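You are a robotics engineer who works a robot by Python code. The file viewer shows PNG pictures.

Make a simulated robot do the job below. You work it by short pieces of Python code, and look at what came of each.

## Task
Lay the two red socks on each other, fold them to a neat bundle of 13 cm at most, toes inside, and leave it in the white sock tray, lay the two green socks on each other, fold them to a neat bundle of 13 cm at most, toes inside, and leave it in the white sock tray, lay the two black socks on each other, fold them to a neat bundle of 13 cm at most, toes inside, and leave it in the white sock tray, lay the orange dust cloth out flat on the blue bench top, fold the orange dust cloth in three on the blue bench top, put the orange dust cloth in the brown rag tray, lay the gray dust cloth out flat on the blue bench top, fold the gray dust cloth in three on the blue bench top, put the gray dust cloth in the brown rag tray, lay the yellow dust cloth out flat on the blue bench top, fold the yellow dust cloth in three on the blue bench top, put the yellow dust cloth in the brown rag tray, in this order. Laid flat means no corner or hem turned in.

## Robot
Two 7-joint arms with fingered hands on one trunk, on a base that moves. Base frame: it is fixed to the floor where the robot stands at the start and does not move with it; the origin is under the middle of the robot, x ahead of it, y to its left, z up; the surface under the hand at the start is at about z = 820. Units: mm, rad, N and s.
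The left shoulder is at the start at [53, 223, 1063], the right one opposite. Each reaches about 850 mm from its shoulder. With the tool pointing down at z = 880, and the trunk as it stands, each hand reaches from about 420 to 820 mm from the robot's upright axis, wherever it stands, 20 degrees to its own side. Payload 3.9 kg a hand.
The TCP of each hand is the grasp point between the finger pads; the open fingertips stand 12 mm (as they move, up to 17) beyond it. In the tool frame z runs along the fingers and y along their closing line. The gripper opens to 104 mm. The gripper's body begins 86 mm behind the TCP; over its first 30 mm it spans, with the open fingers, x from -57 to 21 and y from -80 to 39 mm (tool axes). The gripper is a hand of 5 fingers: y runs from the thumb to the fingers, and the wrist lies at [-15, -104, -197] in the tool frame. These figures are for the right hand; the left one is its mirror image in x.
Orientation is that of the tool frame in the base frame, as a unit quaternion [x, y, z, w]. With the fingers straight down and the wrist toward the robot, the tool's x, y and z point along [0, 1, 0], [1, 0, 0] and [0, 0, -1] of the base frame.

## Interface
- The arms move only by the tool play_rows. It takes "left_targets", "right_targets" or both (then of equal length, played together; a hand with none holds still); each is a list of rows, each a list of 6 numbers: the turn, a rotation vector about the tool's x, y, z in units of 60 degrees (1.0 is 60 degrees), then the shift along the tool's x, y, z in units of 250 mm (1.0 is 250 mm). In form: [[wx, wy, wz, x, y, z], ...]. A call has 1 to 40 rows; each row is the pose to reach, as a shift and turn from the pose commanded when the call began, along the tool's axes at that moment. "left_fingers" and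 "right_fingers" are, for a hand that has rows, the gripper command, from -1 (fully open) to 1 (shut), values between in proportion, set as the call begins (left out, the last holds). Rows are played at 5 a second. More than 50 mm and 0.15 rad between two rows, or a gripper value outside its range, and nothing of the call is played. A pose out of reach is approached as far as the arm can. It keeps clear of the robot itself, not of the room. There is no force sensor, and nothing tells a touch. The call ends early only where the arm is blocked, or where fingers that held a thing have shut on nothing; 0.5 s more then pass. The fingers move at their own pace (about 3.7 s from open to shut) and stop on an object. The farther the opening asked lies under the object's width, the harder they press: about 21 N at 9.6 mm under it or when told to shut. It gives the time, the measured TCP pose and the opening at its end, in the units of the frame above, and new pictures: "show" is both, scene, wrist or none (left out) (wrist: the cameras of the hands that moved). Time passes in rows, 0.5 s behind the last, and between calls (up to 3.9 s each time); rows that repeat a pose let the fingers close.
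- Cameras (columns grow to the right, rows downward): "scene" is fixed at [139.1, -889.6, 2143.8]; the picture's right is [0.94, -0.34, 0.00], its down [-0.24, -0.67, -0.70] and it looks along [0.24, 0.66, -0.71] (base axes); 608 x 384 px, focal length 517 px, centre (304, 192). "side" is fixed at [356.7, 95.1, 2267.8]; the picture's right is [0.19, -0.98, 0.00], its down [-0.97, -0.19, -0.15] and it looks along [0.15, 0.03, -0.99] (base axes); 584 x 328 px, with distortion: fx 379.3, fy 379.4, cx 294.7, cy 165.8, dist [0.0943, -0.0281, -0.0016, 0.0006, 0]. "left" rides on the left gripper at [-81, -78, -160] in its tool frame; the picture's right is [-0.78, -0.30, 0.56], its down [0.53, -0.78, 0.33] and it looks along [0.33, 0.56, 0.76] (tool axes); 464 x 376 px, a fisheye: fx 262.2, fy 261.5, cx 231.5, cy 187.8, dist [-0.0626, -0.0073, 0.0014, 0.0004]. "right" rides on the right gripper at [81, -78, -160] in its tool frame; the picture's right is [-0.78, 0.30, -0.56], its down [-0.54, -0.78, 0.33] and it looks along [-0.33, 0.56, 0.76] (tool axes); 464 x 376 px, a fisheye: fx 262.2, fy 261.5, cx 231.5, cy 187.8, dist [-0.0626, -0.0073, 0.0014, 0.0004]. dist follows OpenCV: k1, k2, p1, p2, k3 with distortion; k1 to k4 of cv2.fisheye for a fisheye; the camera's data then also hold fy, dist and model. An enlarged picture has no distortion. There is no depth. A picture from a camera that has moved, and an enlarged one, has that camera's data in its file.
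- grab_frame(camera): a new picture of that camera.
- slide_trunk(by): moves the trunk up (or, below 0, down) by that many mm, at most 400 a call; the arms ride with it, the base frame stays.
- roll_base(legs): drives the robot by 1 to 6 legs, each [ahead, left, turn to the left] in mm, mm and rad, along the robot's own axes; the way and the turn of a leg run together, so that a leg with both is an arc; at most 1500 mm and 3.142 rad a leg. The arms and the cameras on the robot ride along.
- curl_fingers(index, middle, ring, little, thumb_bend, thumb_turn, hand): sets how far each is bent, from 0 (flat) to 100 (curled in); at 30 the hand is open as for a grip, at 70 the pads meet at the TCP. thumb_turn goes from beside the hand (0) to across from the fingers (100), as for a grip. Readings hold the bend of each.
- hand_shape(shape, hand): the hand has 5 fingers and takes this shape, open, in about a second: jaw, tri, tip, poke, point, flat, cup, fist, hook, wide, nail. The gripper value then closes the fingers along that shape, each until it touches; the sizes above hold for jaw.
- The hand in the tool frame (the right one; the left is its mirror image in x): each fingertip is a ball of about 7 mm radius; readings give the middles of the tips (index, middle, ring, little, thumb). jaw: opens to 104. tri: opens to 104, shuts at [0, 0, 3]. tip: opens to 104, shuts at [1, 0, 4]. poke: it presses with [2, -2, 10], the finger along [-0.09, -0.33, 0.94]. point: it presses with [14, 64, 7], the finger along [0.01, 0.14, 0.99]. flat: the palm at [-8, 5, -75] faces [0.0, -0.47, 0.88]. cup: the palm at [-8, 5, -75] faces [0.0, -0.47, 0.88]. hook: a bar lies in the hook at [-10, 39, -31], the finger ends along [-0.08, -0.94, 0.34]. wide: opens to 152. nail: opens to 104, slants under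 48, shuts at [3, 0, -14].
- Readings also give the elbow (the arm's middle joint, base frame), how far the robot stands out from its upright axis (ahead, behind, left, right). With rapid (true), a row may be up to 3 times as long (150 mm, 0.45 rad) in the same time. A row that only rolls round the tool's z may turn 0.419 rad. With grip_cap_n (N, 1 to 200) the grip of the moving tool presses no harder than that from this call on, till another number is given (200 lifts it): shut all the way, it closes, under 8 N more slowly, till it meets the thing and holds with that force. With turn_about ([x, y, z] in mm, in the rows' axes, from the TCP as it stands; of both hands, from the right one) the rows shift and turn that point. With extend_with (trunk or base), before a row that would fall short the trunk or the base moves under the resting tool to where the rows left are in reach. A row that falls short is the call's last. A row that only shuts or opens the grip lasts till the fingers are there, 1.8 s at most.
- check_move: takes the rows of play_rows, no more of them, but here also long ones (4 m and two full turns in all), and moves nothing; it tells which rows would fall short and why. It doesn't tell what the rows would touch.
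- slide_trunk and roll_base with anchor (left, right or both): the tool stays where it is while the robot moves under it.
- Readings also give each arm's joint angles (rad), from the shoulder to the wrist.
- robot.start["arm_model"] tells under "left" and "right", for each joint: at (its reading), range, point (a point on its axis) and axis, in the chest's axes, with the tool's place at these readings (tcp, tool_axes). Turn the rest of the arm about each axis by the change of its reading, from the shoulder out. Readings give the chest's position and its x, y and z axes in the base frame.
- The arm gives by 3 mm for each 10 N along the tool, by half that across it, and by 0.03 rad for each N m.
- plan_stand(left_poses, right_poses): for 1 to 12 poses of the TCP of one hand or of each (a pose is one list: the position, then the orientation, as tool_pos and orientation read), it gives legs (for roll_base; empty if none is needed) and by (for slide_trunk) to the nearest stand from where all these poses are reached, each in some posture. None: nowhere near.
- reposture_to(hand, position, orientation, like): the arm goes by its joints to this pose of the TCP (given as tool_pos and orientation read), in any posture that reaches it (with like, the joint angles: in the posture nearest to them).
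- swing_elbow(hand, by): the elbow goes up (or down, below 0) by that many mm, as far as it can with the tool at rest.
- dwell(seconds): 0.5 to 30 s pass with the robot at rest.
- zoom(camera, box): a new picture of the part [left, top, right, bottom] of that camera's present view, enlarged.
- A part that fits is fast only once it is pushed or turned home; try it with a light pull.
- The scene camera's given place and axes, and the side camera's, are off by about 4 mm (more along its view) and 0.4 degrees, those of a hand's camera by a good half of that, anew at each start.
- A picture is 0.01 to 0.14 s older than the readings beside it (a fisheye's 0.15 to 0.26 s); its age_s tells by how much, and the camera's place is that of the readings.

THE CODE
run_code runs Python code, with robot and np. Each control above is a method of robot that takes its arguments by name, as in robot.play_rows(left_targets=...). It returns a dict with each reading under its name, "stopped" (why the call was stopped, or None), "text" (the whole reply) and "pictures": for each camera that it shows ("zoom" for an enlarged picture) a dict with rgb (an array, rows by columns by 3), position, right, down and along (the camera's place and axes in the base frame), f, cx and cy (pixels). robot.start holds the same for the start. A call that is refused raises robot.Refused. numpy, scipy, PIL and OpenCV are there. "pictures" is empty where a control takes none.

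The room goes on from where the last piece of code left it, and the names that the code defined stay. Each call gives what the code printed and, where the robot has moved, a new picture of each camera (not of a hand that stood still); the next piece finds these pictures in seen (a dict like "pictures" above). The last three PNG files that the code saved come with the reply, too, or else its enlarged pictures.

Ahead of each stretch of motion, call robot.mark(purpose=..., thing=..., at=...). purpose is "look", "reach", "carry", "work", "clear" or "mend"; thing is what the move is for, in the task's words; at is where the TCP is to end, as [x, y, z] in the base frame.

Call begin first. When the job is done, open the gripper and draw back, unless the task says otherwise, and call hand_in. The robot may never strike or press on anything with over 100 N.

Request:
begin()

```text
The code runs in /workdir/runs/start0.
t: 0.0
left_tool_pos: [443.6, 397.7, 1373.8]
left_orientation: [0.707, 0.707, 0.0, 0.0]
left_width: 103.6
left_shape: jaw
left_bend: [30.0, 30.0, 30.0, 30.0, 30.0, 97.0]
left_fingertips: [[-5.9, 57.7, 3.0], [11.2, 58.1, 3.9], [28.3, 59.7, -0.1], [43.3, 57.3, -18.5], [-0.4, -58.5, 1.8]]
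left_joint angles: [-0.229, 2.562, 1.127, 0.611, 1.932, -1.868, -0.016]
left_elbow: [166.0, 387.0, 1324.0]
right_tool_pos: [369.2, 12.3, 1408.6]
right_orientation: [0.707, 0.707, 0.001, 0.0]
right_width: 103.6
right_shape: jaw
right_bend: [30.0, 30.0, 30.0, 30.0, 30.0, 97.0]
right_fingertips: [[5.8, 58.2, 3.0], [-11.2, 58.8, 3.9], [-27.6, 59.0, -0.6], [-43.0, 55.9, -19.1], [-0.2, -58.8, 1.8]]
right_joint angles: [2.929, -0.127, -1.595, 0.48, -1.206, 2.009, -2.457]
right_elbow: [168.0, -162.0, 1365.0]
trunk travel left (down, up): [-186.0, 205.0]
robot x, y, heading: [-4.7, 0.9, 0.001]
stands out: [520.0, 420.0, 470.0, 280.0]
chest position: [14.2, 1.9, 1068.8]
chest axes: [[0.9886, -0.0003, -0.1507], [0.0, 1.0, -0.0018], [0.1507, 0.0018, 0.9886]]
at 0 s; pictures: scene, right, left, side
```

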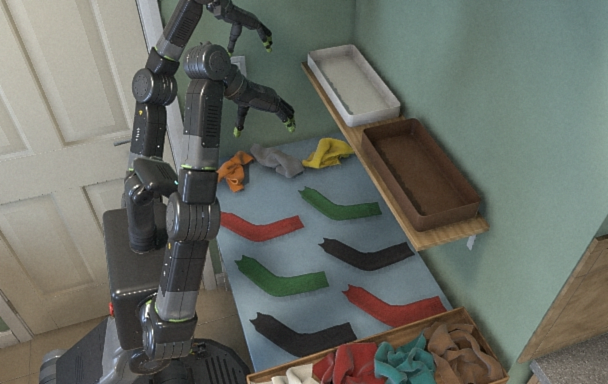

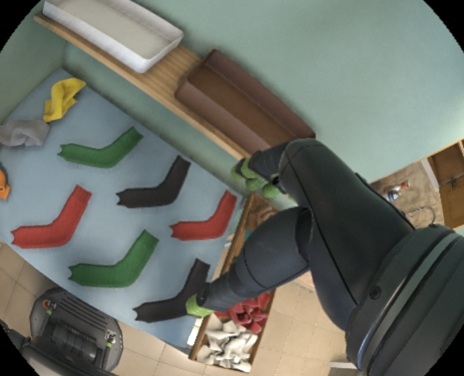

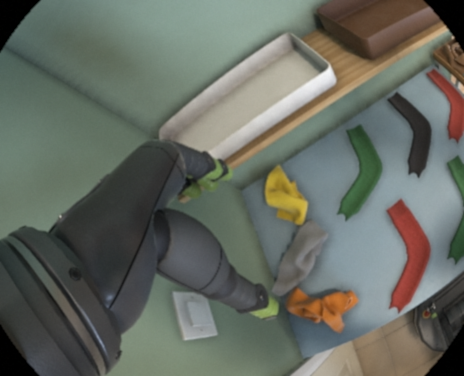

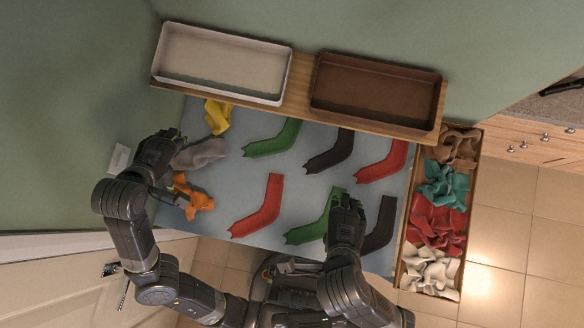

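```python
import json, cv2
from PIL import Image
print({k:(v if k not in('pictures','text') else None) for k,v in robot.start.items()})
P=robot.start['pictures']
for k,v in P.items():
    print(k,{a:b for a,b in v.items() if a!='rgb'})
z=robot.zoom(camera='side',box=[130,10,490,310])
print(z['pictures'].keys(), {a:b for a,b in z['pictures']['zoom'].items() if a!='rgb'}, z['pictures']['zoom']['rgb'].shape)
z2=robot.zoom(camera='scene',box=[190,30,520,384])
```

```text
{'stopped': None, 'text': None, 't': 0.0, 'left_tool_pos': [443.6, 397.7, 1373.8], 'left_orientation': [0.707, 0.707, 0.0, 0.0], 'left_width': 103.6, 'left_shape': 'jaw', 'left_bend': [30.0, 30.0, 30.0, 30.0, 30.0, 97.0], 'left_fingertips': [[-5.9, 57.7, 3.0], [11.2, 58.1, 3.9], [28.3, 59.7, -0.1], [43.3, 57.3, -18.5], [-0.4, -58.5, 1.8]], 'left_joint angles': [-0.229, 2.562, 1.127, 0.611, 1.932, -1.868, -0.016], 'left_elbow': [166.0, 387.0, 1324.0], 'right_tool_pos': [369.2, 12.3, 1408.6], 'right_orientation': [0.707, 0.707, 0.001, 0.0], 'right_width': 103.6, 'right_shape': 'jaw', 'right_bend': [30.0, 30.0, 30.0, 30.0, 30.0, 97.0], 'right_fingertips': [[5.8, 58.2, 3.0], [-11.2, 58.8, 3.9], [-27.6, 59.0, -0.6], [-43.0, 55.9, -19.1], [-0.2, -58.8, 1.8]], 'right_joint angles': [2.929, -0.127, -1.595, 0.48, -1.206, 2.009, -2.457], 'right_elbow': [168.0, -162.0, 1365.0], 'trunk travel left (down, up)': [-186.0, 205.0], 'robot x, y, heading': [-4.7, 0.9, 0.001], 'stands out': [520.0, 420.0, 470.0, 280.0], 'chest position': [14.2, 1.9, 1068.8], 'chest axes': [[0.9886, -0.0003, -0.1507], [0.0, 1.0, -0.0018], [0.1507, 0.0018, 0.9886]], 'pictures': None, 'arm_model': {'left': {'at': [-0.22951, 2.56267, 1.12818, 0.61156, 1.93208, -1.86715, -0.01553], 'range': [[-1.15192, 2.96706], [-0.40143, 2.56563], [-2.56563, 2.56563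], [0.03491, 2.51327], [-2.86234, 2.86234], [-2.00713, 2.00713], [-3.00197, 3.00197]], 'point': [[39.2, 151.6, 0.8], [39.1, 221.1, 0.9], [57.8, 274.8, 81.1], [111.9, 384.8, 276.0], [149.8, 404.6, 365.0], [244.3, 407.1, 547.7], [283.6, 407.3, 509.2]], 'axis': [[0.0003, -1.0, -0.0018], [0.9739, 0.0007, -0.2268], [-0.1897, -0.5457, -0.8162], [0.8268, 0.3595, -0.4325], [-0.4593, -0.0122, -0.8882], [0.0114, -0.9999, 0.0079], [-0.7153, -0.0026, 0.6988]], 'slides': [False, False, False, False, False, False, False], 'tcp': [377.3, 392.8, 368.4], 'tool_axes': [[-0.0006, 1.0, 0.0032], [0.9886, 0.0001, 0.1508], [0.1508, 0.0033, -0.9886]]}, 'right': {'at': [2.92866, -0.12671, -1.59523, 0.48014, -1.2062, 2.0094, -2.45725], 'range': [[-1.15192, 2.96706], [-0.40143, 2.56563], [-2.56563, 2.56563], [0.03491, 2.51327], [-2.86234, 2.86234], [-2.00713, 2.00713], [-3.00197, 3.00197]], 'point': [[39.2, -155.4, 0.3], [39.3, -225.0, 0.1], [59.8, -212.7, 95.5], [107.7, -164.3, 315.4], [127.4, -125.7, 404.1], [165.3, -8.7, 569.0], [204.7, -8.5, 530.6]], 'axis': [[0.0003, -1.0, -0.0018], [0.9776, 0.0006, -0.2107], [0.209, 0.1247, 0.9699], [-0.9779, 0.0235, 0.2077], [0.1839, 0.5688, 0.8016], [-0.4414, 0.7765, -0.4497], [0.717, 0.0039, -0.697]], 'slides': [False, False, False, False, False, False, False], 'tcp': [298.7, 7.3, 390.1], 'tool_axes': [[-0.0011, 1.0, 0.0045], [0.9882, 0.0003, 0.1532], [0.1532, 0.0047, -0.9882]]}}}
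scene {'position': array([ 139.1, -889.6, 2143.8]), 'right': array([ 0.9396, -0.3423,  0.    ]), 'down': array([-0.2441, -0.6702, -0.7008]), 'along': array([ 0.2399,  0.6585, -0.7133]), 'f': 517.0, 'cx': 304.0, 'cy': 192.0, 'age_s': 0.032}
right {'position': array([ 290.1,   92.9, 1568.4]), 'right': array([ 0.2952, -0.7781,  0.5545]), 'down': array([-0.7775, -0.5329, -0.3337]), 'along': array([ 0.5552, -0.3326, -0.7623]), 'f': 262.2, 'cx': 231.5, 'cy': 187.8, 'fy': 261.5, 'dist': array([-0.0626, -0.0073,  0.0014,  0.0004]), 'model': 'fisheye', 'age_s': 0.188}
left {'position': array([ 365.4,  316.4, 1533.2]), 'right': array([-0.2987, -0.7748, -0.5573]), 'down': array([-0.7769,  0.5366, -0.3295]), 'along': array([ 0.5543,  0.3344, -0.7622]), 'f': 262.2, 'cx': 231.5, 'cy': 187.8, 'fy': 261.5, 'dist': array([-0.0626, -0.0073,  0.0014,  0.0004]), 'model': 'fisheye', 'age_s': 0.204}
side {'position': array([ 356.7,   95.1, 2267.8]), 'right': array([ 0.1909, -0.9816,  0.    ]), 'down': array([-0.9701, -0.1886, -0.1525]), 'along': array([ 0.1497,  0.0291, -0.9883]), 'f': 379.3, 'cx': 294.7, 'cy': 165.8, 'fy': 379.4, 'dist': array([ 0.0943, -0.0281, -0.0016,  0.0006,  0.    ]), 'model': 'radial', 'age_s': 0.017}
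dict_keys(['zoom']) {'position': array([ 356.7,   95.1, 2267.8]), 'right': array([ 0.1909, -0.9816,  0.    ]), 'down': array([-0.9701, -0.1886, -0.1525]), 'along': array([ 0.1497,  0.0291, -0.9883]), 'f': 419.6, 'cx': 276.0, 'cy': 169.4, 'age_s': 0.017} (327, 584, 3)
at 0 s; pictures: 002_zoom.png, 003_zoom.png
```

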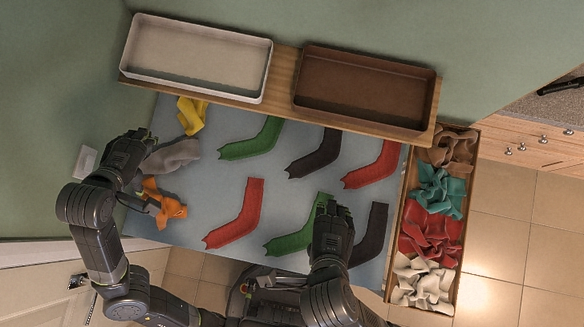

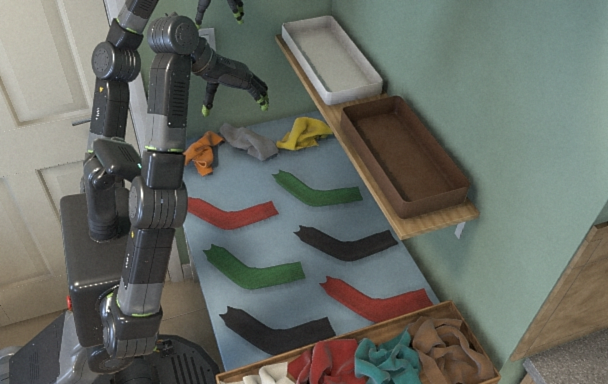

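```python
from scipy.spatial.transform import Rotation as Rot
def proj(c,pts):
    pts=np.asarray(pts,float); d=pts-np.asarray(c['position'])
    x=d@c['right']; y=d@c['down']; zz=d@c['along']
    m=c.get('model'); fy=c.get('fy',c['f'])
    if m=='fisheye':
        r=np.hypot(x,y); th=np.arctan2(r,zz); k=c['dist']
        td=th*(1+k[0]*th**2+k[1]*th**4+k[2]*th**6+k[3]*th**8)
        s=td/np.maximum(r,1e-9); u=x*s; v=y*s
    else:
        u=x/zz; v=y/zz
        if m=='radial':
            k1,k2,p1,p2,k3=c['dist']; r2=u*u+v*v; f=1+k1*r2+k2*r2**2+k3*r2**3
            u,v=u*f+2*p1*u*v+p2*(r2+2*u*u), v*f+p1*(r2+2*v*v)+2*p2*u*v
    return np.stack([c['cx']+c['f']*u,c['cy']+fy*v],-1)
def ray(c,u,v):
    m=c.get('model'); fy=c.get('fy',c['f'])
    K=np.array([[c['f'],0,c['cx']],[0,fy,c['cy']],[0,0,1.]])
    p=np.array([[[u,v]]],float)
    if m=='fisheye': q=cv2.fisheye.undistortPoints(p,K,np.array(c['dist']))[0,0]
    elif m=='radial': q=cv2.undistortPoints(p,K,np.array(c['dist']))[0,0]
    else: q=[(u-c['cx'])/c['f'],(v-c['cy'])/fy]
    d=q[0]*c['right']+q[1]*c['down']+c['along']
    return np.asarray(c['position'],float),d/np.linalg.norm(d)
def onz(c,u,v,z=820):
    o,d=ray(c,u,v); return o+d*(z-o[2])/d[2]
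def tri(*obs):
    A=np.zeros((3,3));b=np.zeros(3);rs=[ray(*o) for o in obs]
    for o,d in rs:
        M=np.eye(3)-np.outer(d,d);A+=M;b+=M@o
    p=np.linalg.solve(A,b)
    return p.round(1),[round(float(np.linalg.norm(np.cross(p-o,d))),1) for o,d in rs]
def ortho(cs,xr,yr,z=820,s=1.0,grid=50,gain=1.0):
    # picture: up = +x, left = +y
    if isinstance(cs,dict): cs=[cs]
    xs=np.arange(xr[1],xr[0],-1/s); ys=np.arange(yr[1],yr[0],-1/s)
    X,Y=np.meshgrid(xs,ys,indexing='ij'); pts=np.stack([X,Y,np.full_like(X,z)],-1)
    out=np.zeros(X.shape+(3,),np.uint8)
    for c in cs:
        uv=proj(c,pts).astype(np.float32); h,w=c['rgb'].shape[:2]
        im=cv2.remap(np.ascontiguousarray(c['rgb']),uv[...,0],uv[...,1],cv2.INTER_CUBIC)
        ok=(uv[...,0]>=1)&(uv[...,0]<w-2)&(uv[...,1]>=1)&(uv[...,1]<h-2)&(((pts-c['position'])@c['along'])>0)
        out[ok]=im[ok]
    if gain!=1: out=(255*(out/255.)**(1/gain)).astype(np.uint8)
    raw=out.copy()
    if grid:
        ov=out.copy()
        for x in range(int(np.ceil(xr[0]/grid))*grid,int(xr[1])+1,grid):
            r=int(round((xr[1]-x)*s)); cv2.line(ov,(0,r),(out.shape[1],r),(255,255,255),1)
        for y in range(int(np.ceil(yr[0]/grid))*grid,int(yr[1])+1,grid):
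            r=int(round((yr[1]-y)*s)); cv2.line(ov,(r,0),(r,out.shape[0]),(255,255,255),1)
        out=cv2.addWeighted(ov,0.25,out,0.75,0)
        for x in range(int(np.ceil(xr[0]/grid))*grid,int(xr[1])+1,grid):
            r=int(round((xr[1]-x)*s)); cv2.putText(out,str(x),(0,r-2),0,0.38,(255,255,0),1,cv2.LINE_AA)
        for y in range(int(np.ceil(yr[0]/grid))*grid,int(yr[1])+1,grid):
            r=int(round((yr[1]-y)*s)); cv2.putText(out,str(y),(r-12,10),0,0.38,(255,255,0),1,cv2.LINE_AA)
    return out
def zoomw(cam,xr,yr,z=820,c=None):
    c=c or P[cam]
    uv=proj(c,[[x,y,z] for x in xr for y in yr]); h,w=c['rgb'].shape[:2]
    b=[max(0,uv[:,0].min()-3),max(0,uv[:,1].min()-3),min(w,uv[:,0].max()+3),min(h,uv[:,1].max()+3)]
    return robot.zoom(camera=cam,box=[int(round(t)) for t in b])['pictures']['zoom']
def tiles(cam,xr,yr,nx,ny,z=820):
    xs=np.linspace(*xr,nx+1); ys=np.linspace(*yr,ny+1)
    return [zoomw(cam,xs[i:i+2],ys[j:j+2],z) for i in range(nx) for j in range(ny)]
def save(im,n): Image.fromarray(im).save(n+'.png')
XR=(200,900);YR=(-500,700)
Ts=tiles('side',XR,YR,3,3); Tc=tiles('scene',XR,(-400,700),3,3)
save(ortho(Ts,XR,YR,gain=1.3),'side_o'); save(ortho(Tc,XR,YR,gain=1.3),'scene_o'); save(ortho([P['left']],XR,YR,gain=1.2),'left_o')
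```

```text
at 0 s; pictures: side_o.png, scene_o.png, left_o.png
```

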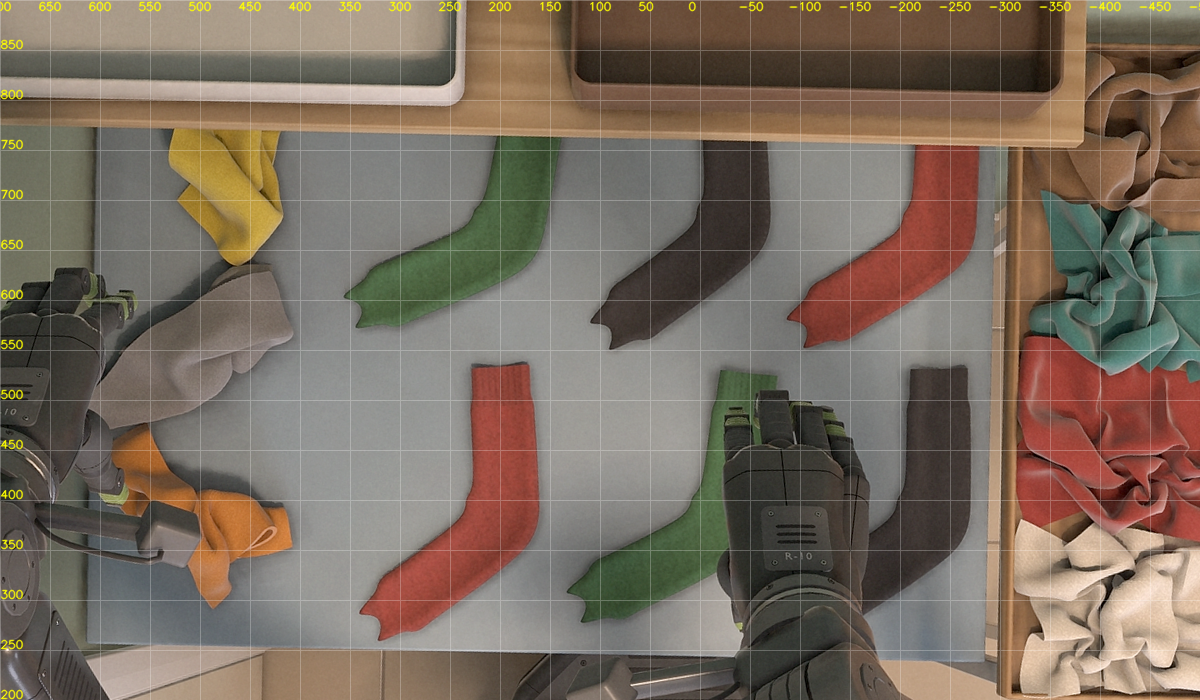

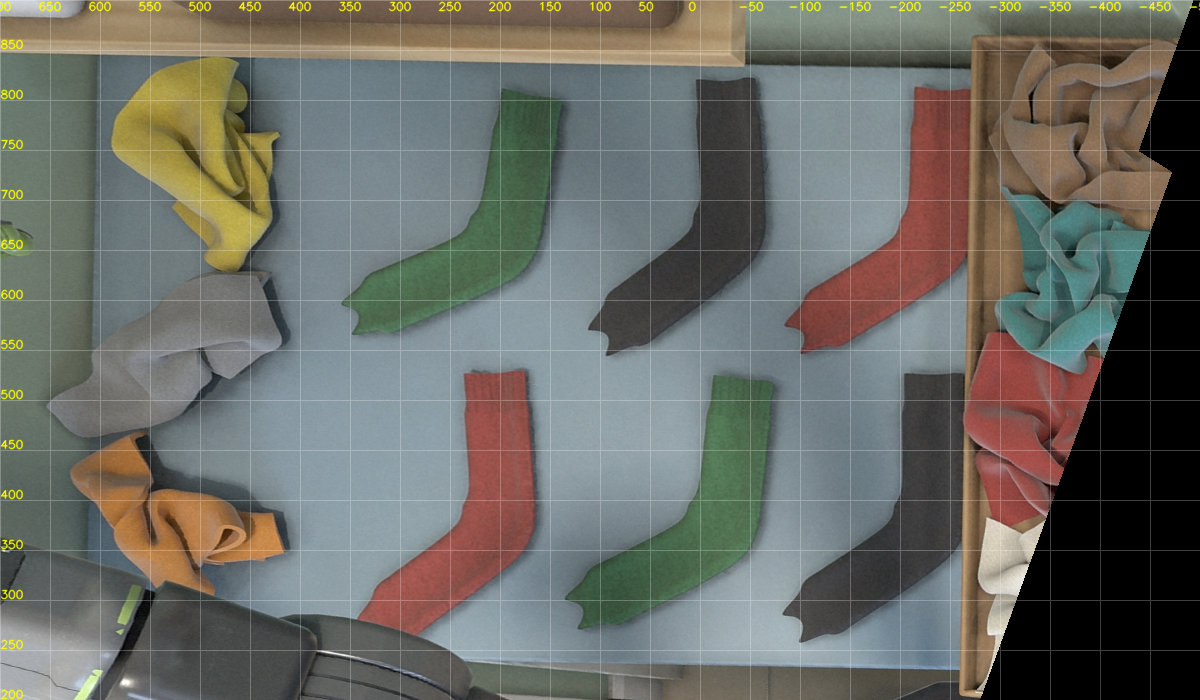

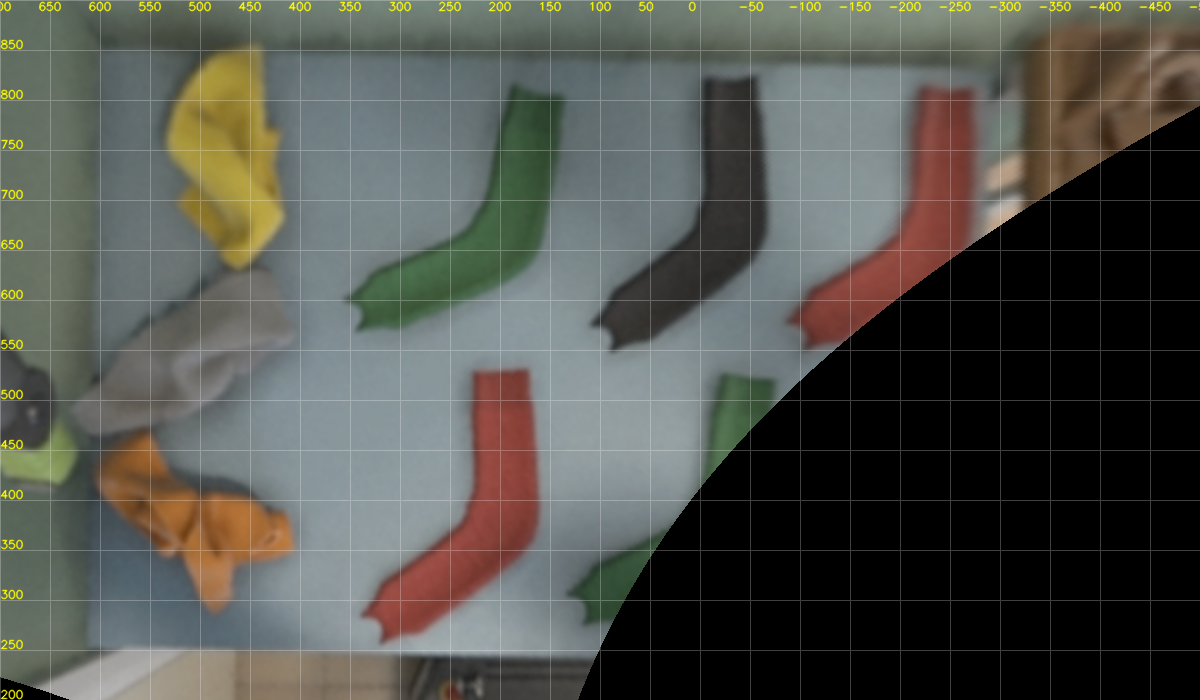

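```python
zs1=robot.zoom(camera='side',box=[140,10,320,115])['pictures']['zoom']
zs2=robot.zoom(camera='side',box=[290,45,470,150])['pictures']['zoom']
zc1=robot.zoom(camera='scene',box=[280,30,440,140])['pictures']['zoom']
zc2=robot.zoom(camera='scene',box=[320,105,530,255])['pictures']['zoom']
def up(im,k): return cv2.resize(im,None,fx=k,fy=k,interpolation=cv2.INTER_CUBIC)
save(np.vstack([up(zs1['rgb'],2),up(zs2['rgb'],2)]),'a'); save(up(zc1['rgb'],2),'b'); save(up(zc2['rgb'],2),'c')
print(zs1['rgb'].shape,zs2['rgb'].shape,zc1['rgb'].shape)
```

```text
(327, 584, 3) (327, 584, 3) (384, 608, 3)
at 0 s; pictures: a.png, b.png, c.png
```

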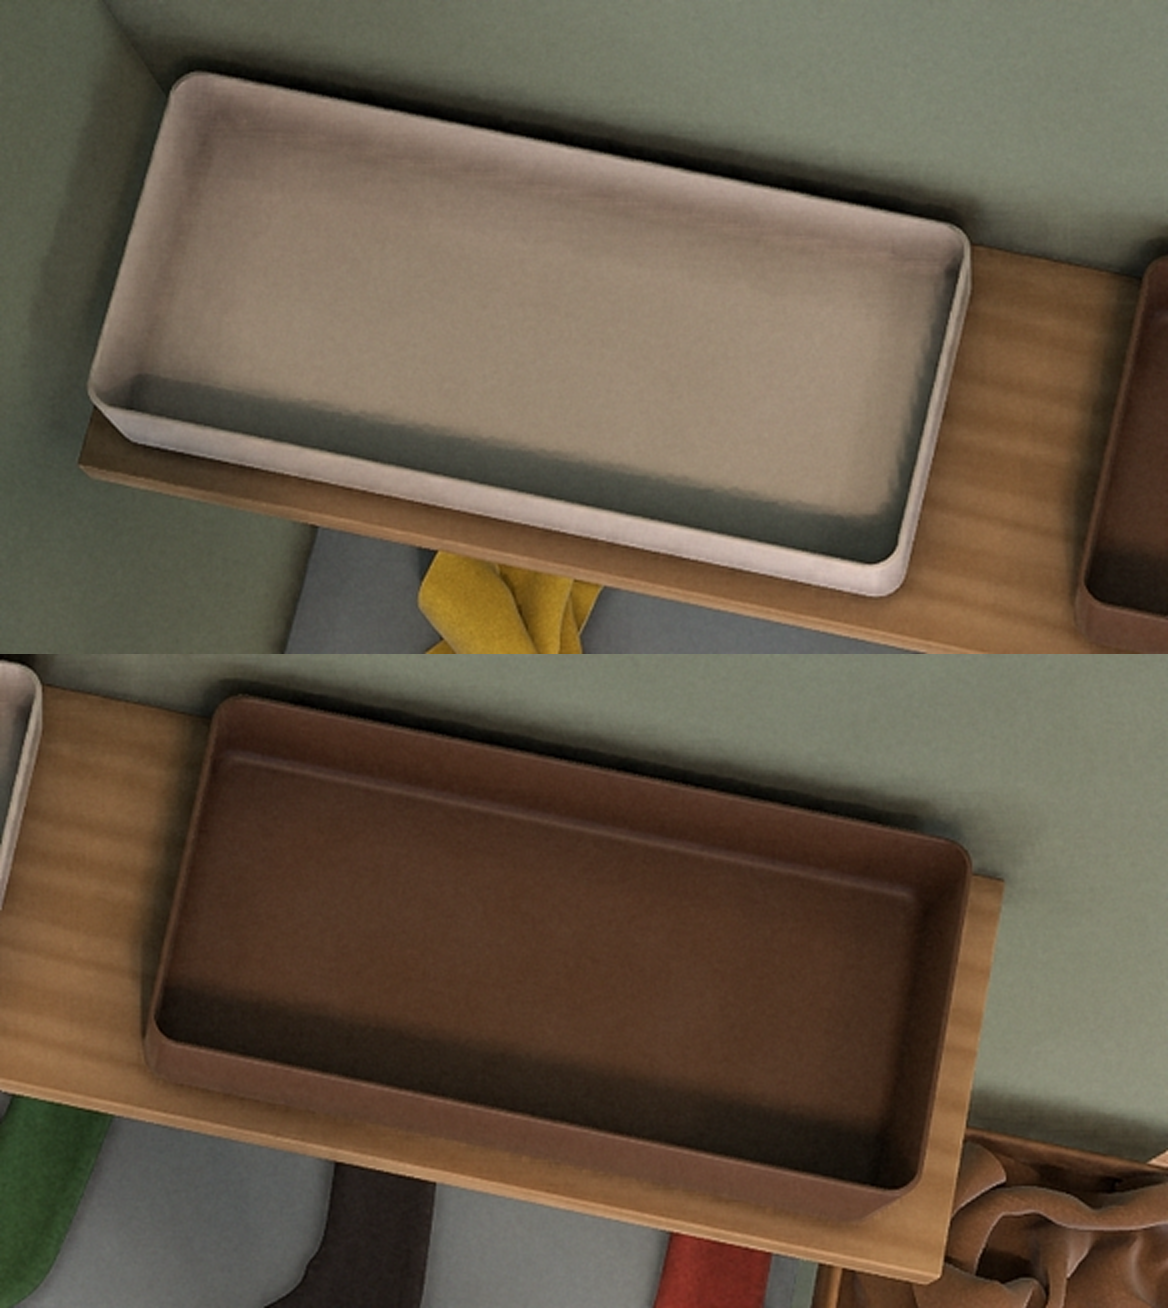

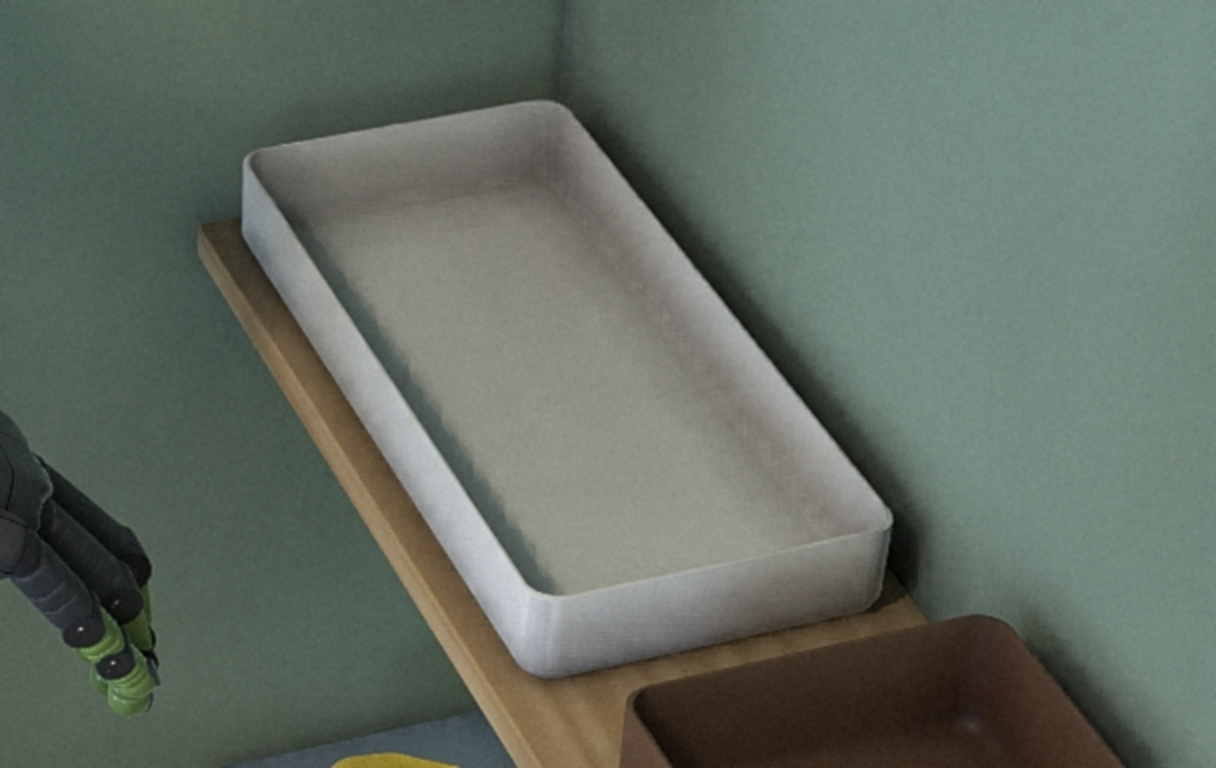

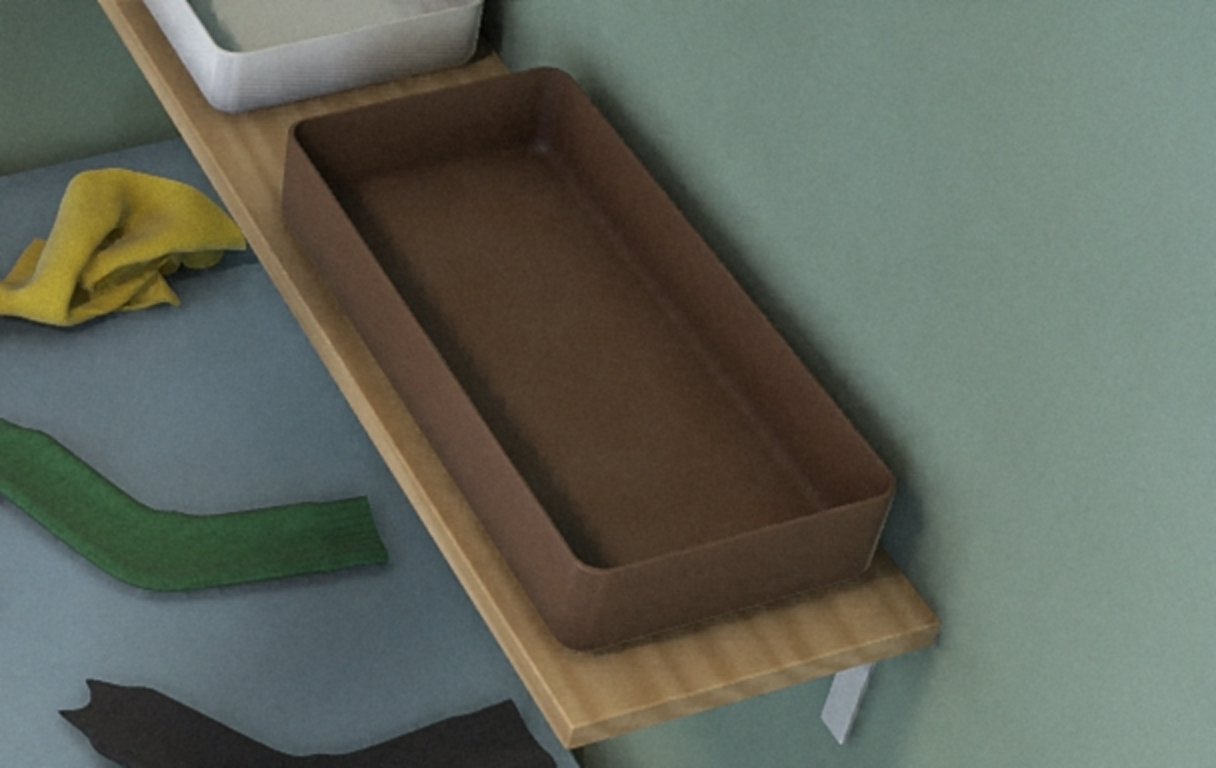

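```python
def T2(c1,p1,c2,p2,off=0): return tri((c1,p1[0]/2,(p1[1]-off)/2),(c2,p2[0]/2,p2[1]/2))
print('shelf left front top',T2(zs1,(79,464),zc1,(199,226)))
print('shelf right front top',T2(zs2,(941,1273),zc2,(571,729),654))
print('shelf right back top',T2(zs2,(1003,880),zc2,(938,621),654))
print('white rim FL',T2(zs1,(93,400),zc1,(247,156)))
print('white rim BL',T2(zs1,(182,76),zc1,(553,102)))
print('white rim BR',T2(zs1,(964,229),zc1,(889,522)))
print('white rim FR',T2(zs1,(893,560),zc1,(540,594)))
print('brown rim FL',T2(zs2,(158,1033),zc2,(294,126),654))
print('brown rim BL',T2(zs2,(222,700),zc2,(556,69),654))
print('brown rim BR',T2(zs2,(965,848),zc2,(892,487),654))
print('brown rim FR',T2(zs2,(912,1186),zc2,(592,567),654))
print(onz(zc2,571/2,748/2,1100))
save(ortho(Ts,(250,800),(380,640),s=2,gain=1.3),'a')
Tq=tiles('scene',(250,860),(380,640),3,1); save(ortho(Tq,(250,860),(380,680),s=2,gain=1.3),'b')
```

```text
shelf left front top (array([ 674.1,  595.5, 1180. ]), [3.4, 3.4])
shelf right front top (array([ 657.7, -263.8, 1178.9]), [3.5, 3.5])
shelf right back top (array([ 853.6, -266.5, 1180.4]), [2.8, 2.8])
white rim FL (array([ 691.5,  575.3, 1226.6]), [3.1, 3.1])
white rim BL (array([ 853.1,  574.2, 1225.2]), [3.3, 3.3])
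white rim BR (array([ 847.1,  202.8, 1226.3]), [4.1, 4.1])
white rim FR (array([ 684.8,  203.5, 1229.2]), [4.2, 4.2])
brown rim FL (array([ 683.1,  113.9, 1242.4]), [2.1, 2.1])
brown rim BL (array([ 844.4,  114.5, 1238.7]), [2.6, 2.6])
brown rim BR (array([ 837. , -227.3, 1241.1]), [3.2, 3.2])
brown rim FR (array([ 677.3, -225.2, 1242.7]), [2.5, 2.5])
[ 690.07762218 -223.22036223 1100.        ]
at 0 s; pictures: a.png, b.png
```

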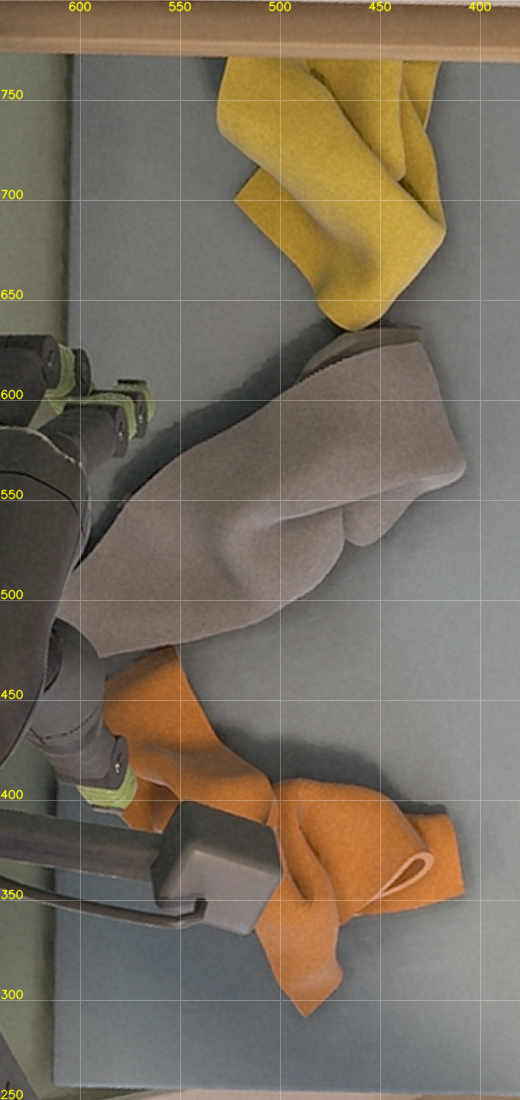

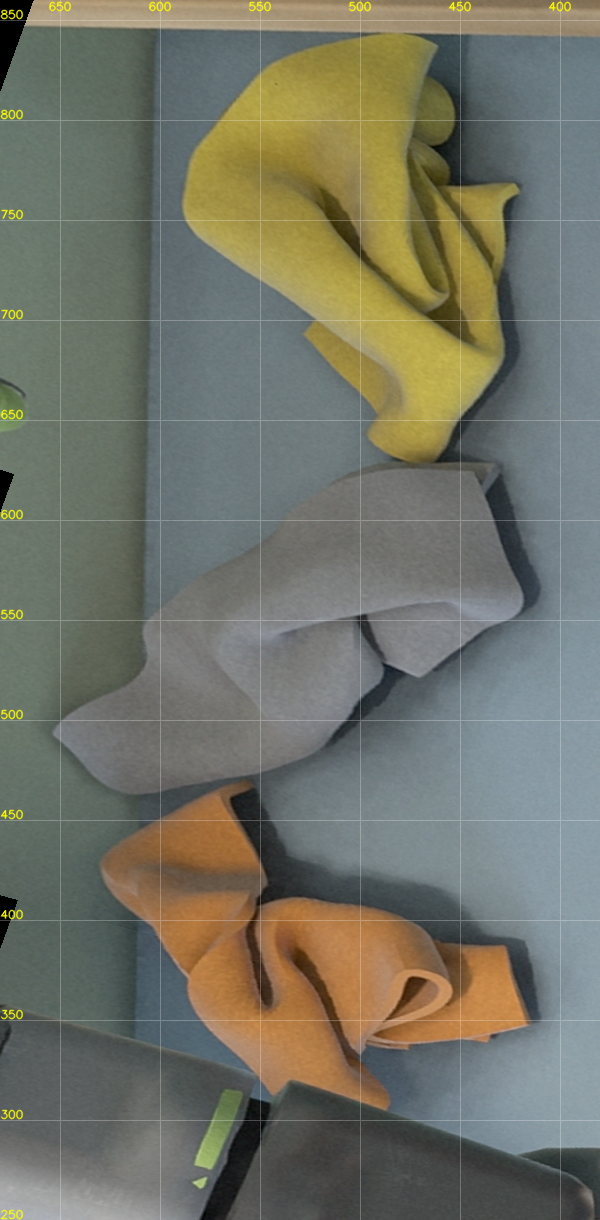

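```python
AM=robot.start['arm_model']
for h in ('left','right'):
    p=np.array(AM[h]['point']); print(h,[round(np.linalg.norm(p[i+1]-p[i]),1) for i in range(6)], np.linalg.norm(p[3]-p[1]),np.linalg.norm(p[5]-p[3]))
def fk(h,q,chest=None,allp=False):
    m=AM[h]; R=np.eye(3); t=np.zeros(3); pts=[];axs=[]
    for i in range(7):
        p=np.array(m['point'][i]); a=np.array(m['axis'][i]); a=a/np.linalg.norm(a)
        pts.append(R@p+t); axs.append(R@a)
        Ri=Rot.from_rotvec(a*(q[i]-m['at'][i])).as_matrix()
        t=R@(p-Ri@p)+t; R=R@Ri
    tcp=R@np.array(m['tcp'])+t; Rt=R@np.array(m['tool_axes']).T
    cp,cR=chest if chest else CH()
    if allp: return cR@tcp+cp,cR@Rt,np.array(pts)@cR.T+cp,np.array(axs)@cR.T
    return cR@tcp+cp,cR@Rt
S=dict(robot.start)
def CH(): return np.array(S['chest position']),np.array(S['chest axes']).T
for h in ('left','right'):
    print(fk(h,S[h+'_joint angles'])[0]); 
    p,R,pts,ax=fk(h,np.zeros(7),allp=True); print(p.round(),'\n',R.round(2),'\n',pts.round(),'\n',ax.round(2))
zs3=robot.zoom(camera='side',box=[370,110,510,310])['pictures']['zoom']
zc3=robot.zoom(camera='scene',box=[230,280,520,384])['pictures']['zoom']
zc4=robot.zoom(camera='scene',box=[60,0,330,200])['pictures']['zoom']
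save(up(zs3['rgb'],2),'a');save(up(zc3['rgb'],2),'b');save(up(zc4['rgb'],2),'c')
```

```text
left [np.float64(69.5), np.float64(98.3), np.float64(230.2), np.float64(98.7), np.float64(205.7), np.float64(55.0)] 328.29489791953824 303.0642506136282
right [np.float64(69.6), np.float64(98.3), np.float64(230.2), np.float64(98.7), np.float64(205.7), np.float64(55.0)] 328.2942887106018 303.05458254248526
[ 442.3723653   395.92056497 1375.29532732]
[-109.  208.  228.] 
 [[-0.    0.7  -0.71]
 [ 1.    0.    0.  ]
 [ 0.   -0.71 -0.7 ]] 
 [[  53.  153. 1063.]
 [  53.  223. 1063.]
 [  38.  223.  966.]
 [  24.  223.  736.]
 [ -11.  223.  644.]
 [ -41.  223.  440.]
 [ -50.  223.  386.]] 
 [[ 0.   -1.   -0.  ]
 [ 0.99 -0.   -0.15]
 [ 0.15  0.    0.99]
 [ 0.   -1.   -0.  ]
 [ 0.15 -0.    0.99]
 [ 0.   -1.   -0.  ]
 [ 0.15 -0.    0.99]]
[ 368.14680281   10.05470124 1409.52953173]
[-109. -208.  228.] 
 [[-0.    0.7  -0.71]
 [ 1.    0.    0.  ]
 [ 0.   -0.71 -0.7 ]] 
 [[  53. -154. 1063.]
 [  53. -223. 1064.]
 [  38. -223.  966.]
 [  24. -223.  737.]
 [ -11. -223.  644.]
 [ -42. -223.  441.]
 [ -50. -223.  386.]] 
 [[ 0.   -1.   -0.  ]
 [-0.99 -0.    0.15]
 [-0.15  0.   -0.99]
 [-0.   -1.   -0.  ]
 [-0.15 -0.   -0.99]
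 [ 0.   -1.   -0.  ]
 [-0.15  0.   -0.99]]
at 0 s; pictures: a.png, b.png, c.png
```

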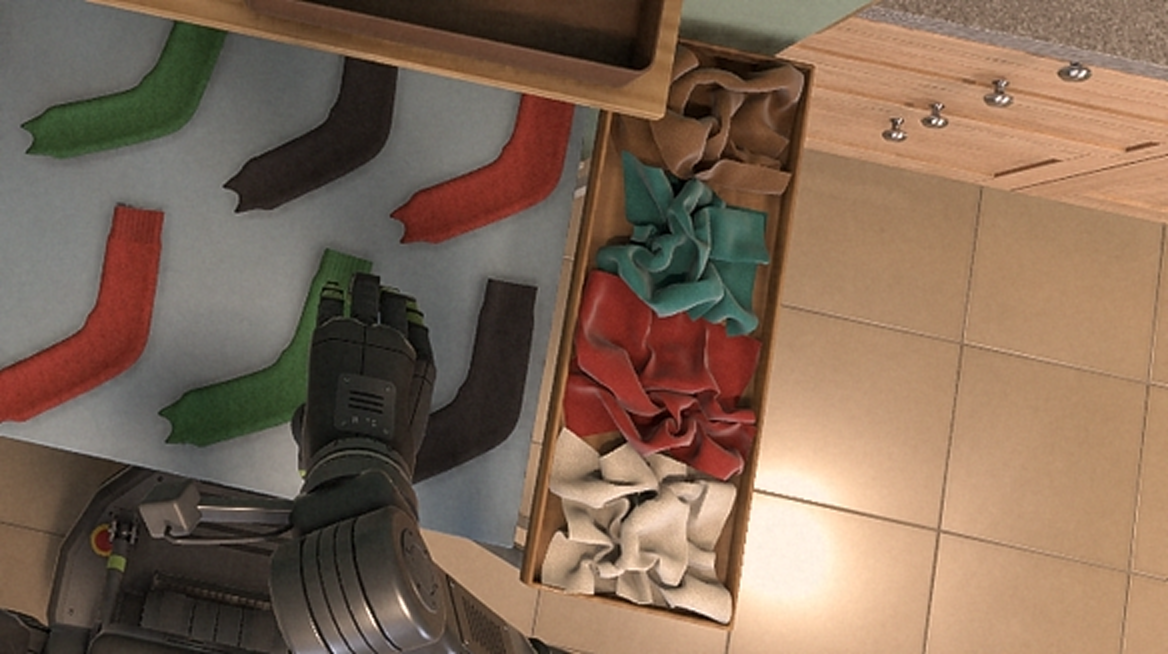

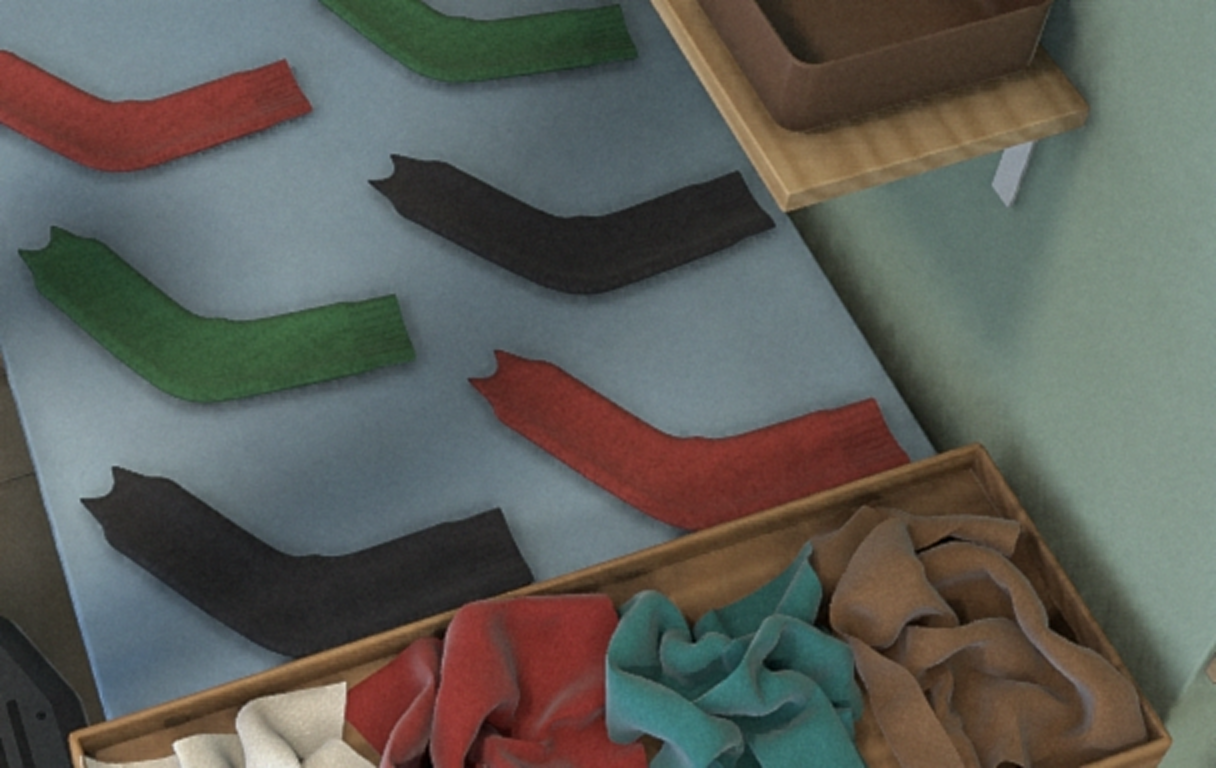

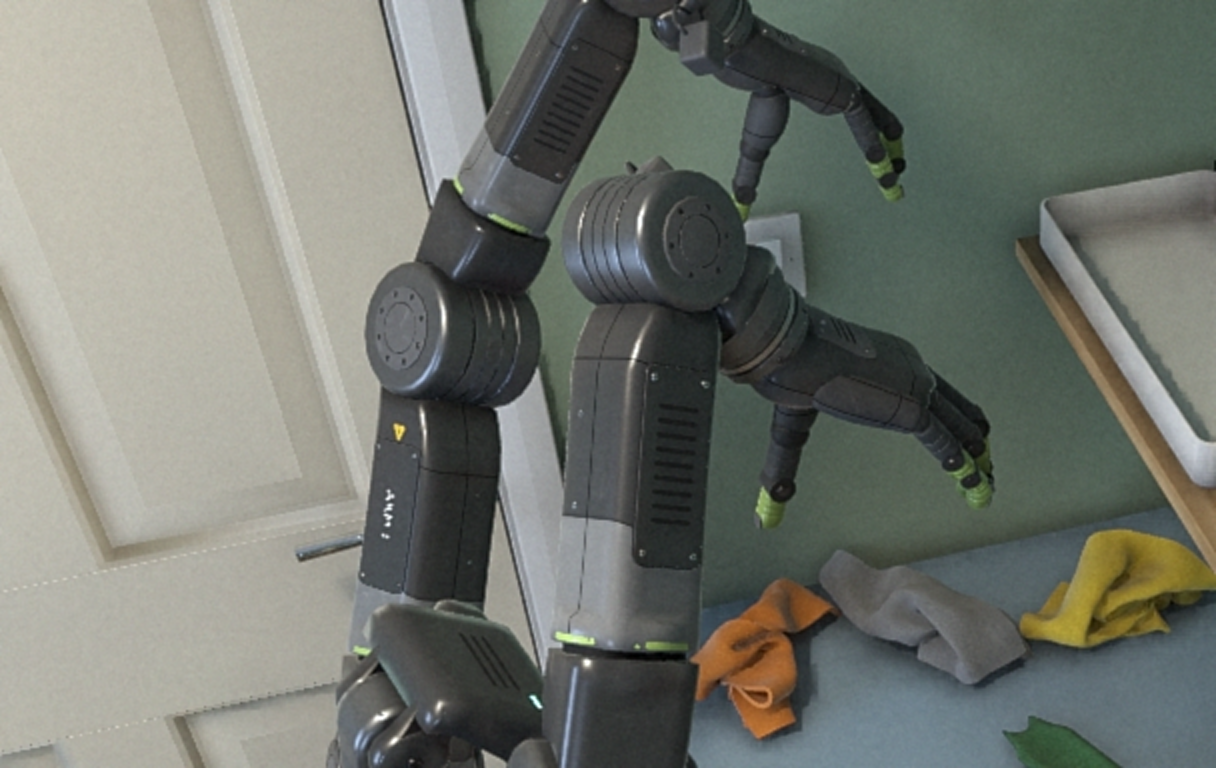

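```python
print('box FL',T2(zs3,(525,580),zc3,(70,732)))
print('box BR',T2(zs3,(814,65),zc3,(1170,741)))
print('toe red B',T2(zs3,(390,216),zc3,(469,380)),T2(zs3,(402,242),zc3,(497,350)),T2(zs3,(390,216),zc3,(497,350)),T2(zs3,(402,242),zc3,(469,380)))
print('cuff red A',T2(zs3,(116,204),zc3,(286,60)),T2(zs3,(163,211),zc3,(313,108)))
print('cuff blk A',T2(zs3,(489,280),zc3,(499,508)))
z=robot.zoom(camera='scene',box=[228,245,335,305])['pictures']['zoom']; save(up(z['rgb'],2),'a')
z=robot.zoom(camera='side',box=[215,165,315,245])['pictures']['zoom']; save(up(z['rgb'],2),'b')
z=robot.zoom(camera='right',box=[60,200,170,300])['pictures']['zoom']; save(up(z['rgb'],2),'c')
```

```text
box FL (array([ 208.7, -286.6,  877. ]), [4.9, 4.9])
box BR (array([ 829.8, -520.8,  881.3]), [3.4, 3.4])
toe red B (array([570.8, -87.5, 792.9]), [14.5, 14.5]) (array([ 557.6, -103.9,  852.6]), [8.5, 8.5]) (array([578.6, -86.7, 821.7]), [2.2, 2.2]) (array([ 550. , -104.8,  823.7]), [3.4, 3.4])
cuff red A (array([529.3, 227.8, 827.3]), [3.9, 3.9]) (array([532.2, 172.8, 826.2]), [3.5, 3.5])
cuff blk A (array([ 526.3, -209.5,  828.5]), [2.2, 2.2])
at 0 s; pictures: a.png, b.png, c.png
```

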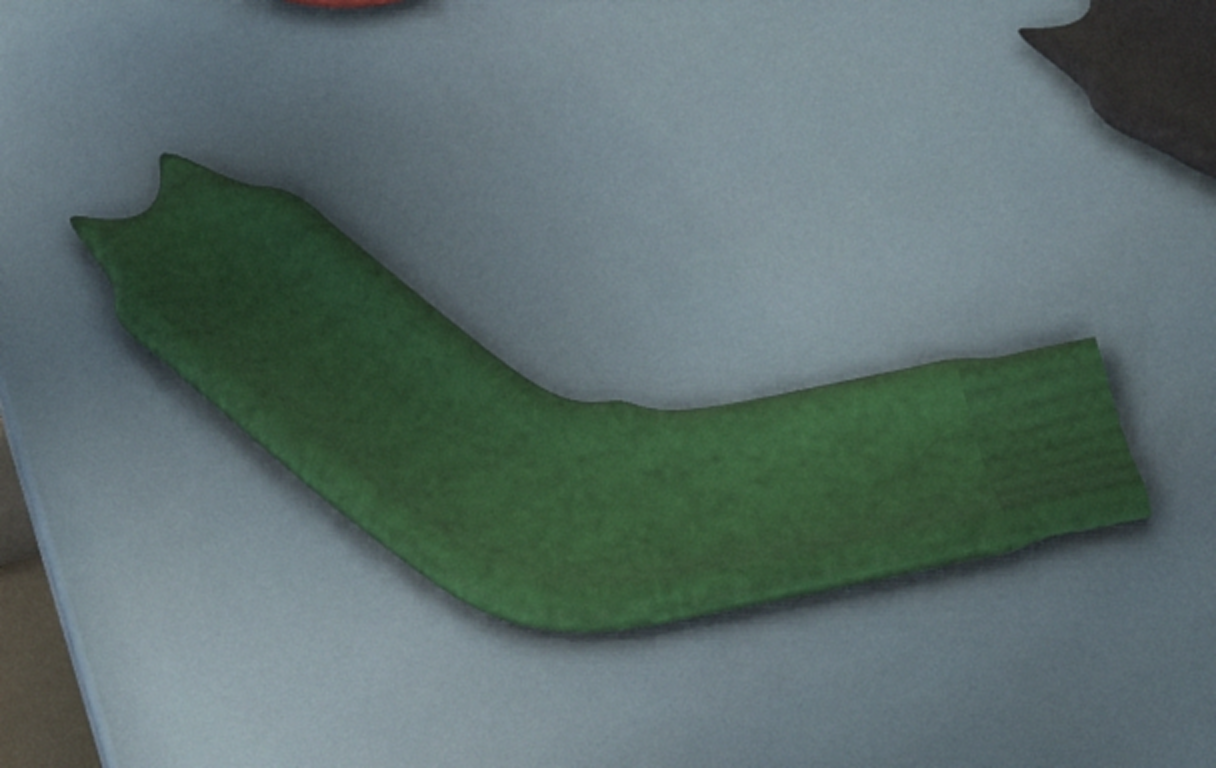

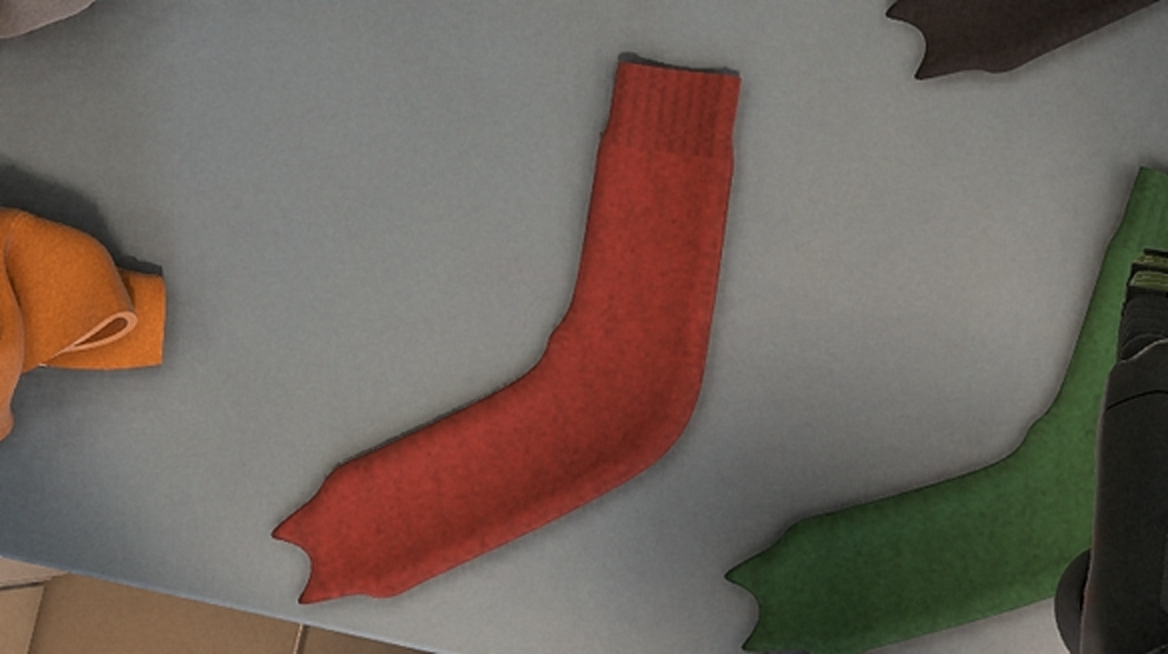

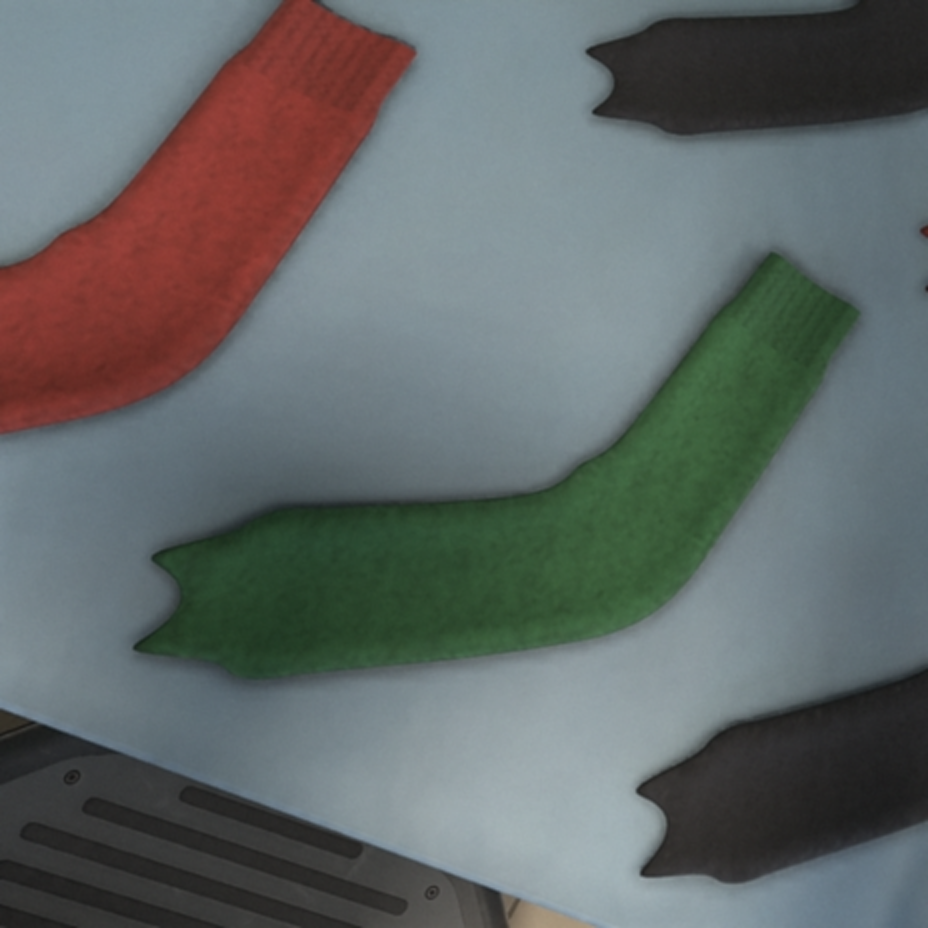

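```python
za=robot.zoom(camera='side',box=[60,130,300,328])['pictures']['zoom']
zb=robot.zoom(camera='scene',box=[0,190,330,384])['pictures']['zoom']
zr=robot.zoom(camera='right',box=[0,230,260,376])['pictures']['zoom']
save(up(za['rgb'],2),'a');save(up(zb['rgb'],2),'b');save(up(zr['rgb'],2),'c')
```

```text
at 0 s; pictures: a.png, b.png, c.png
```

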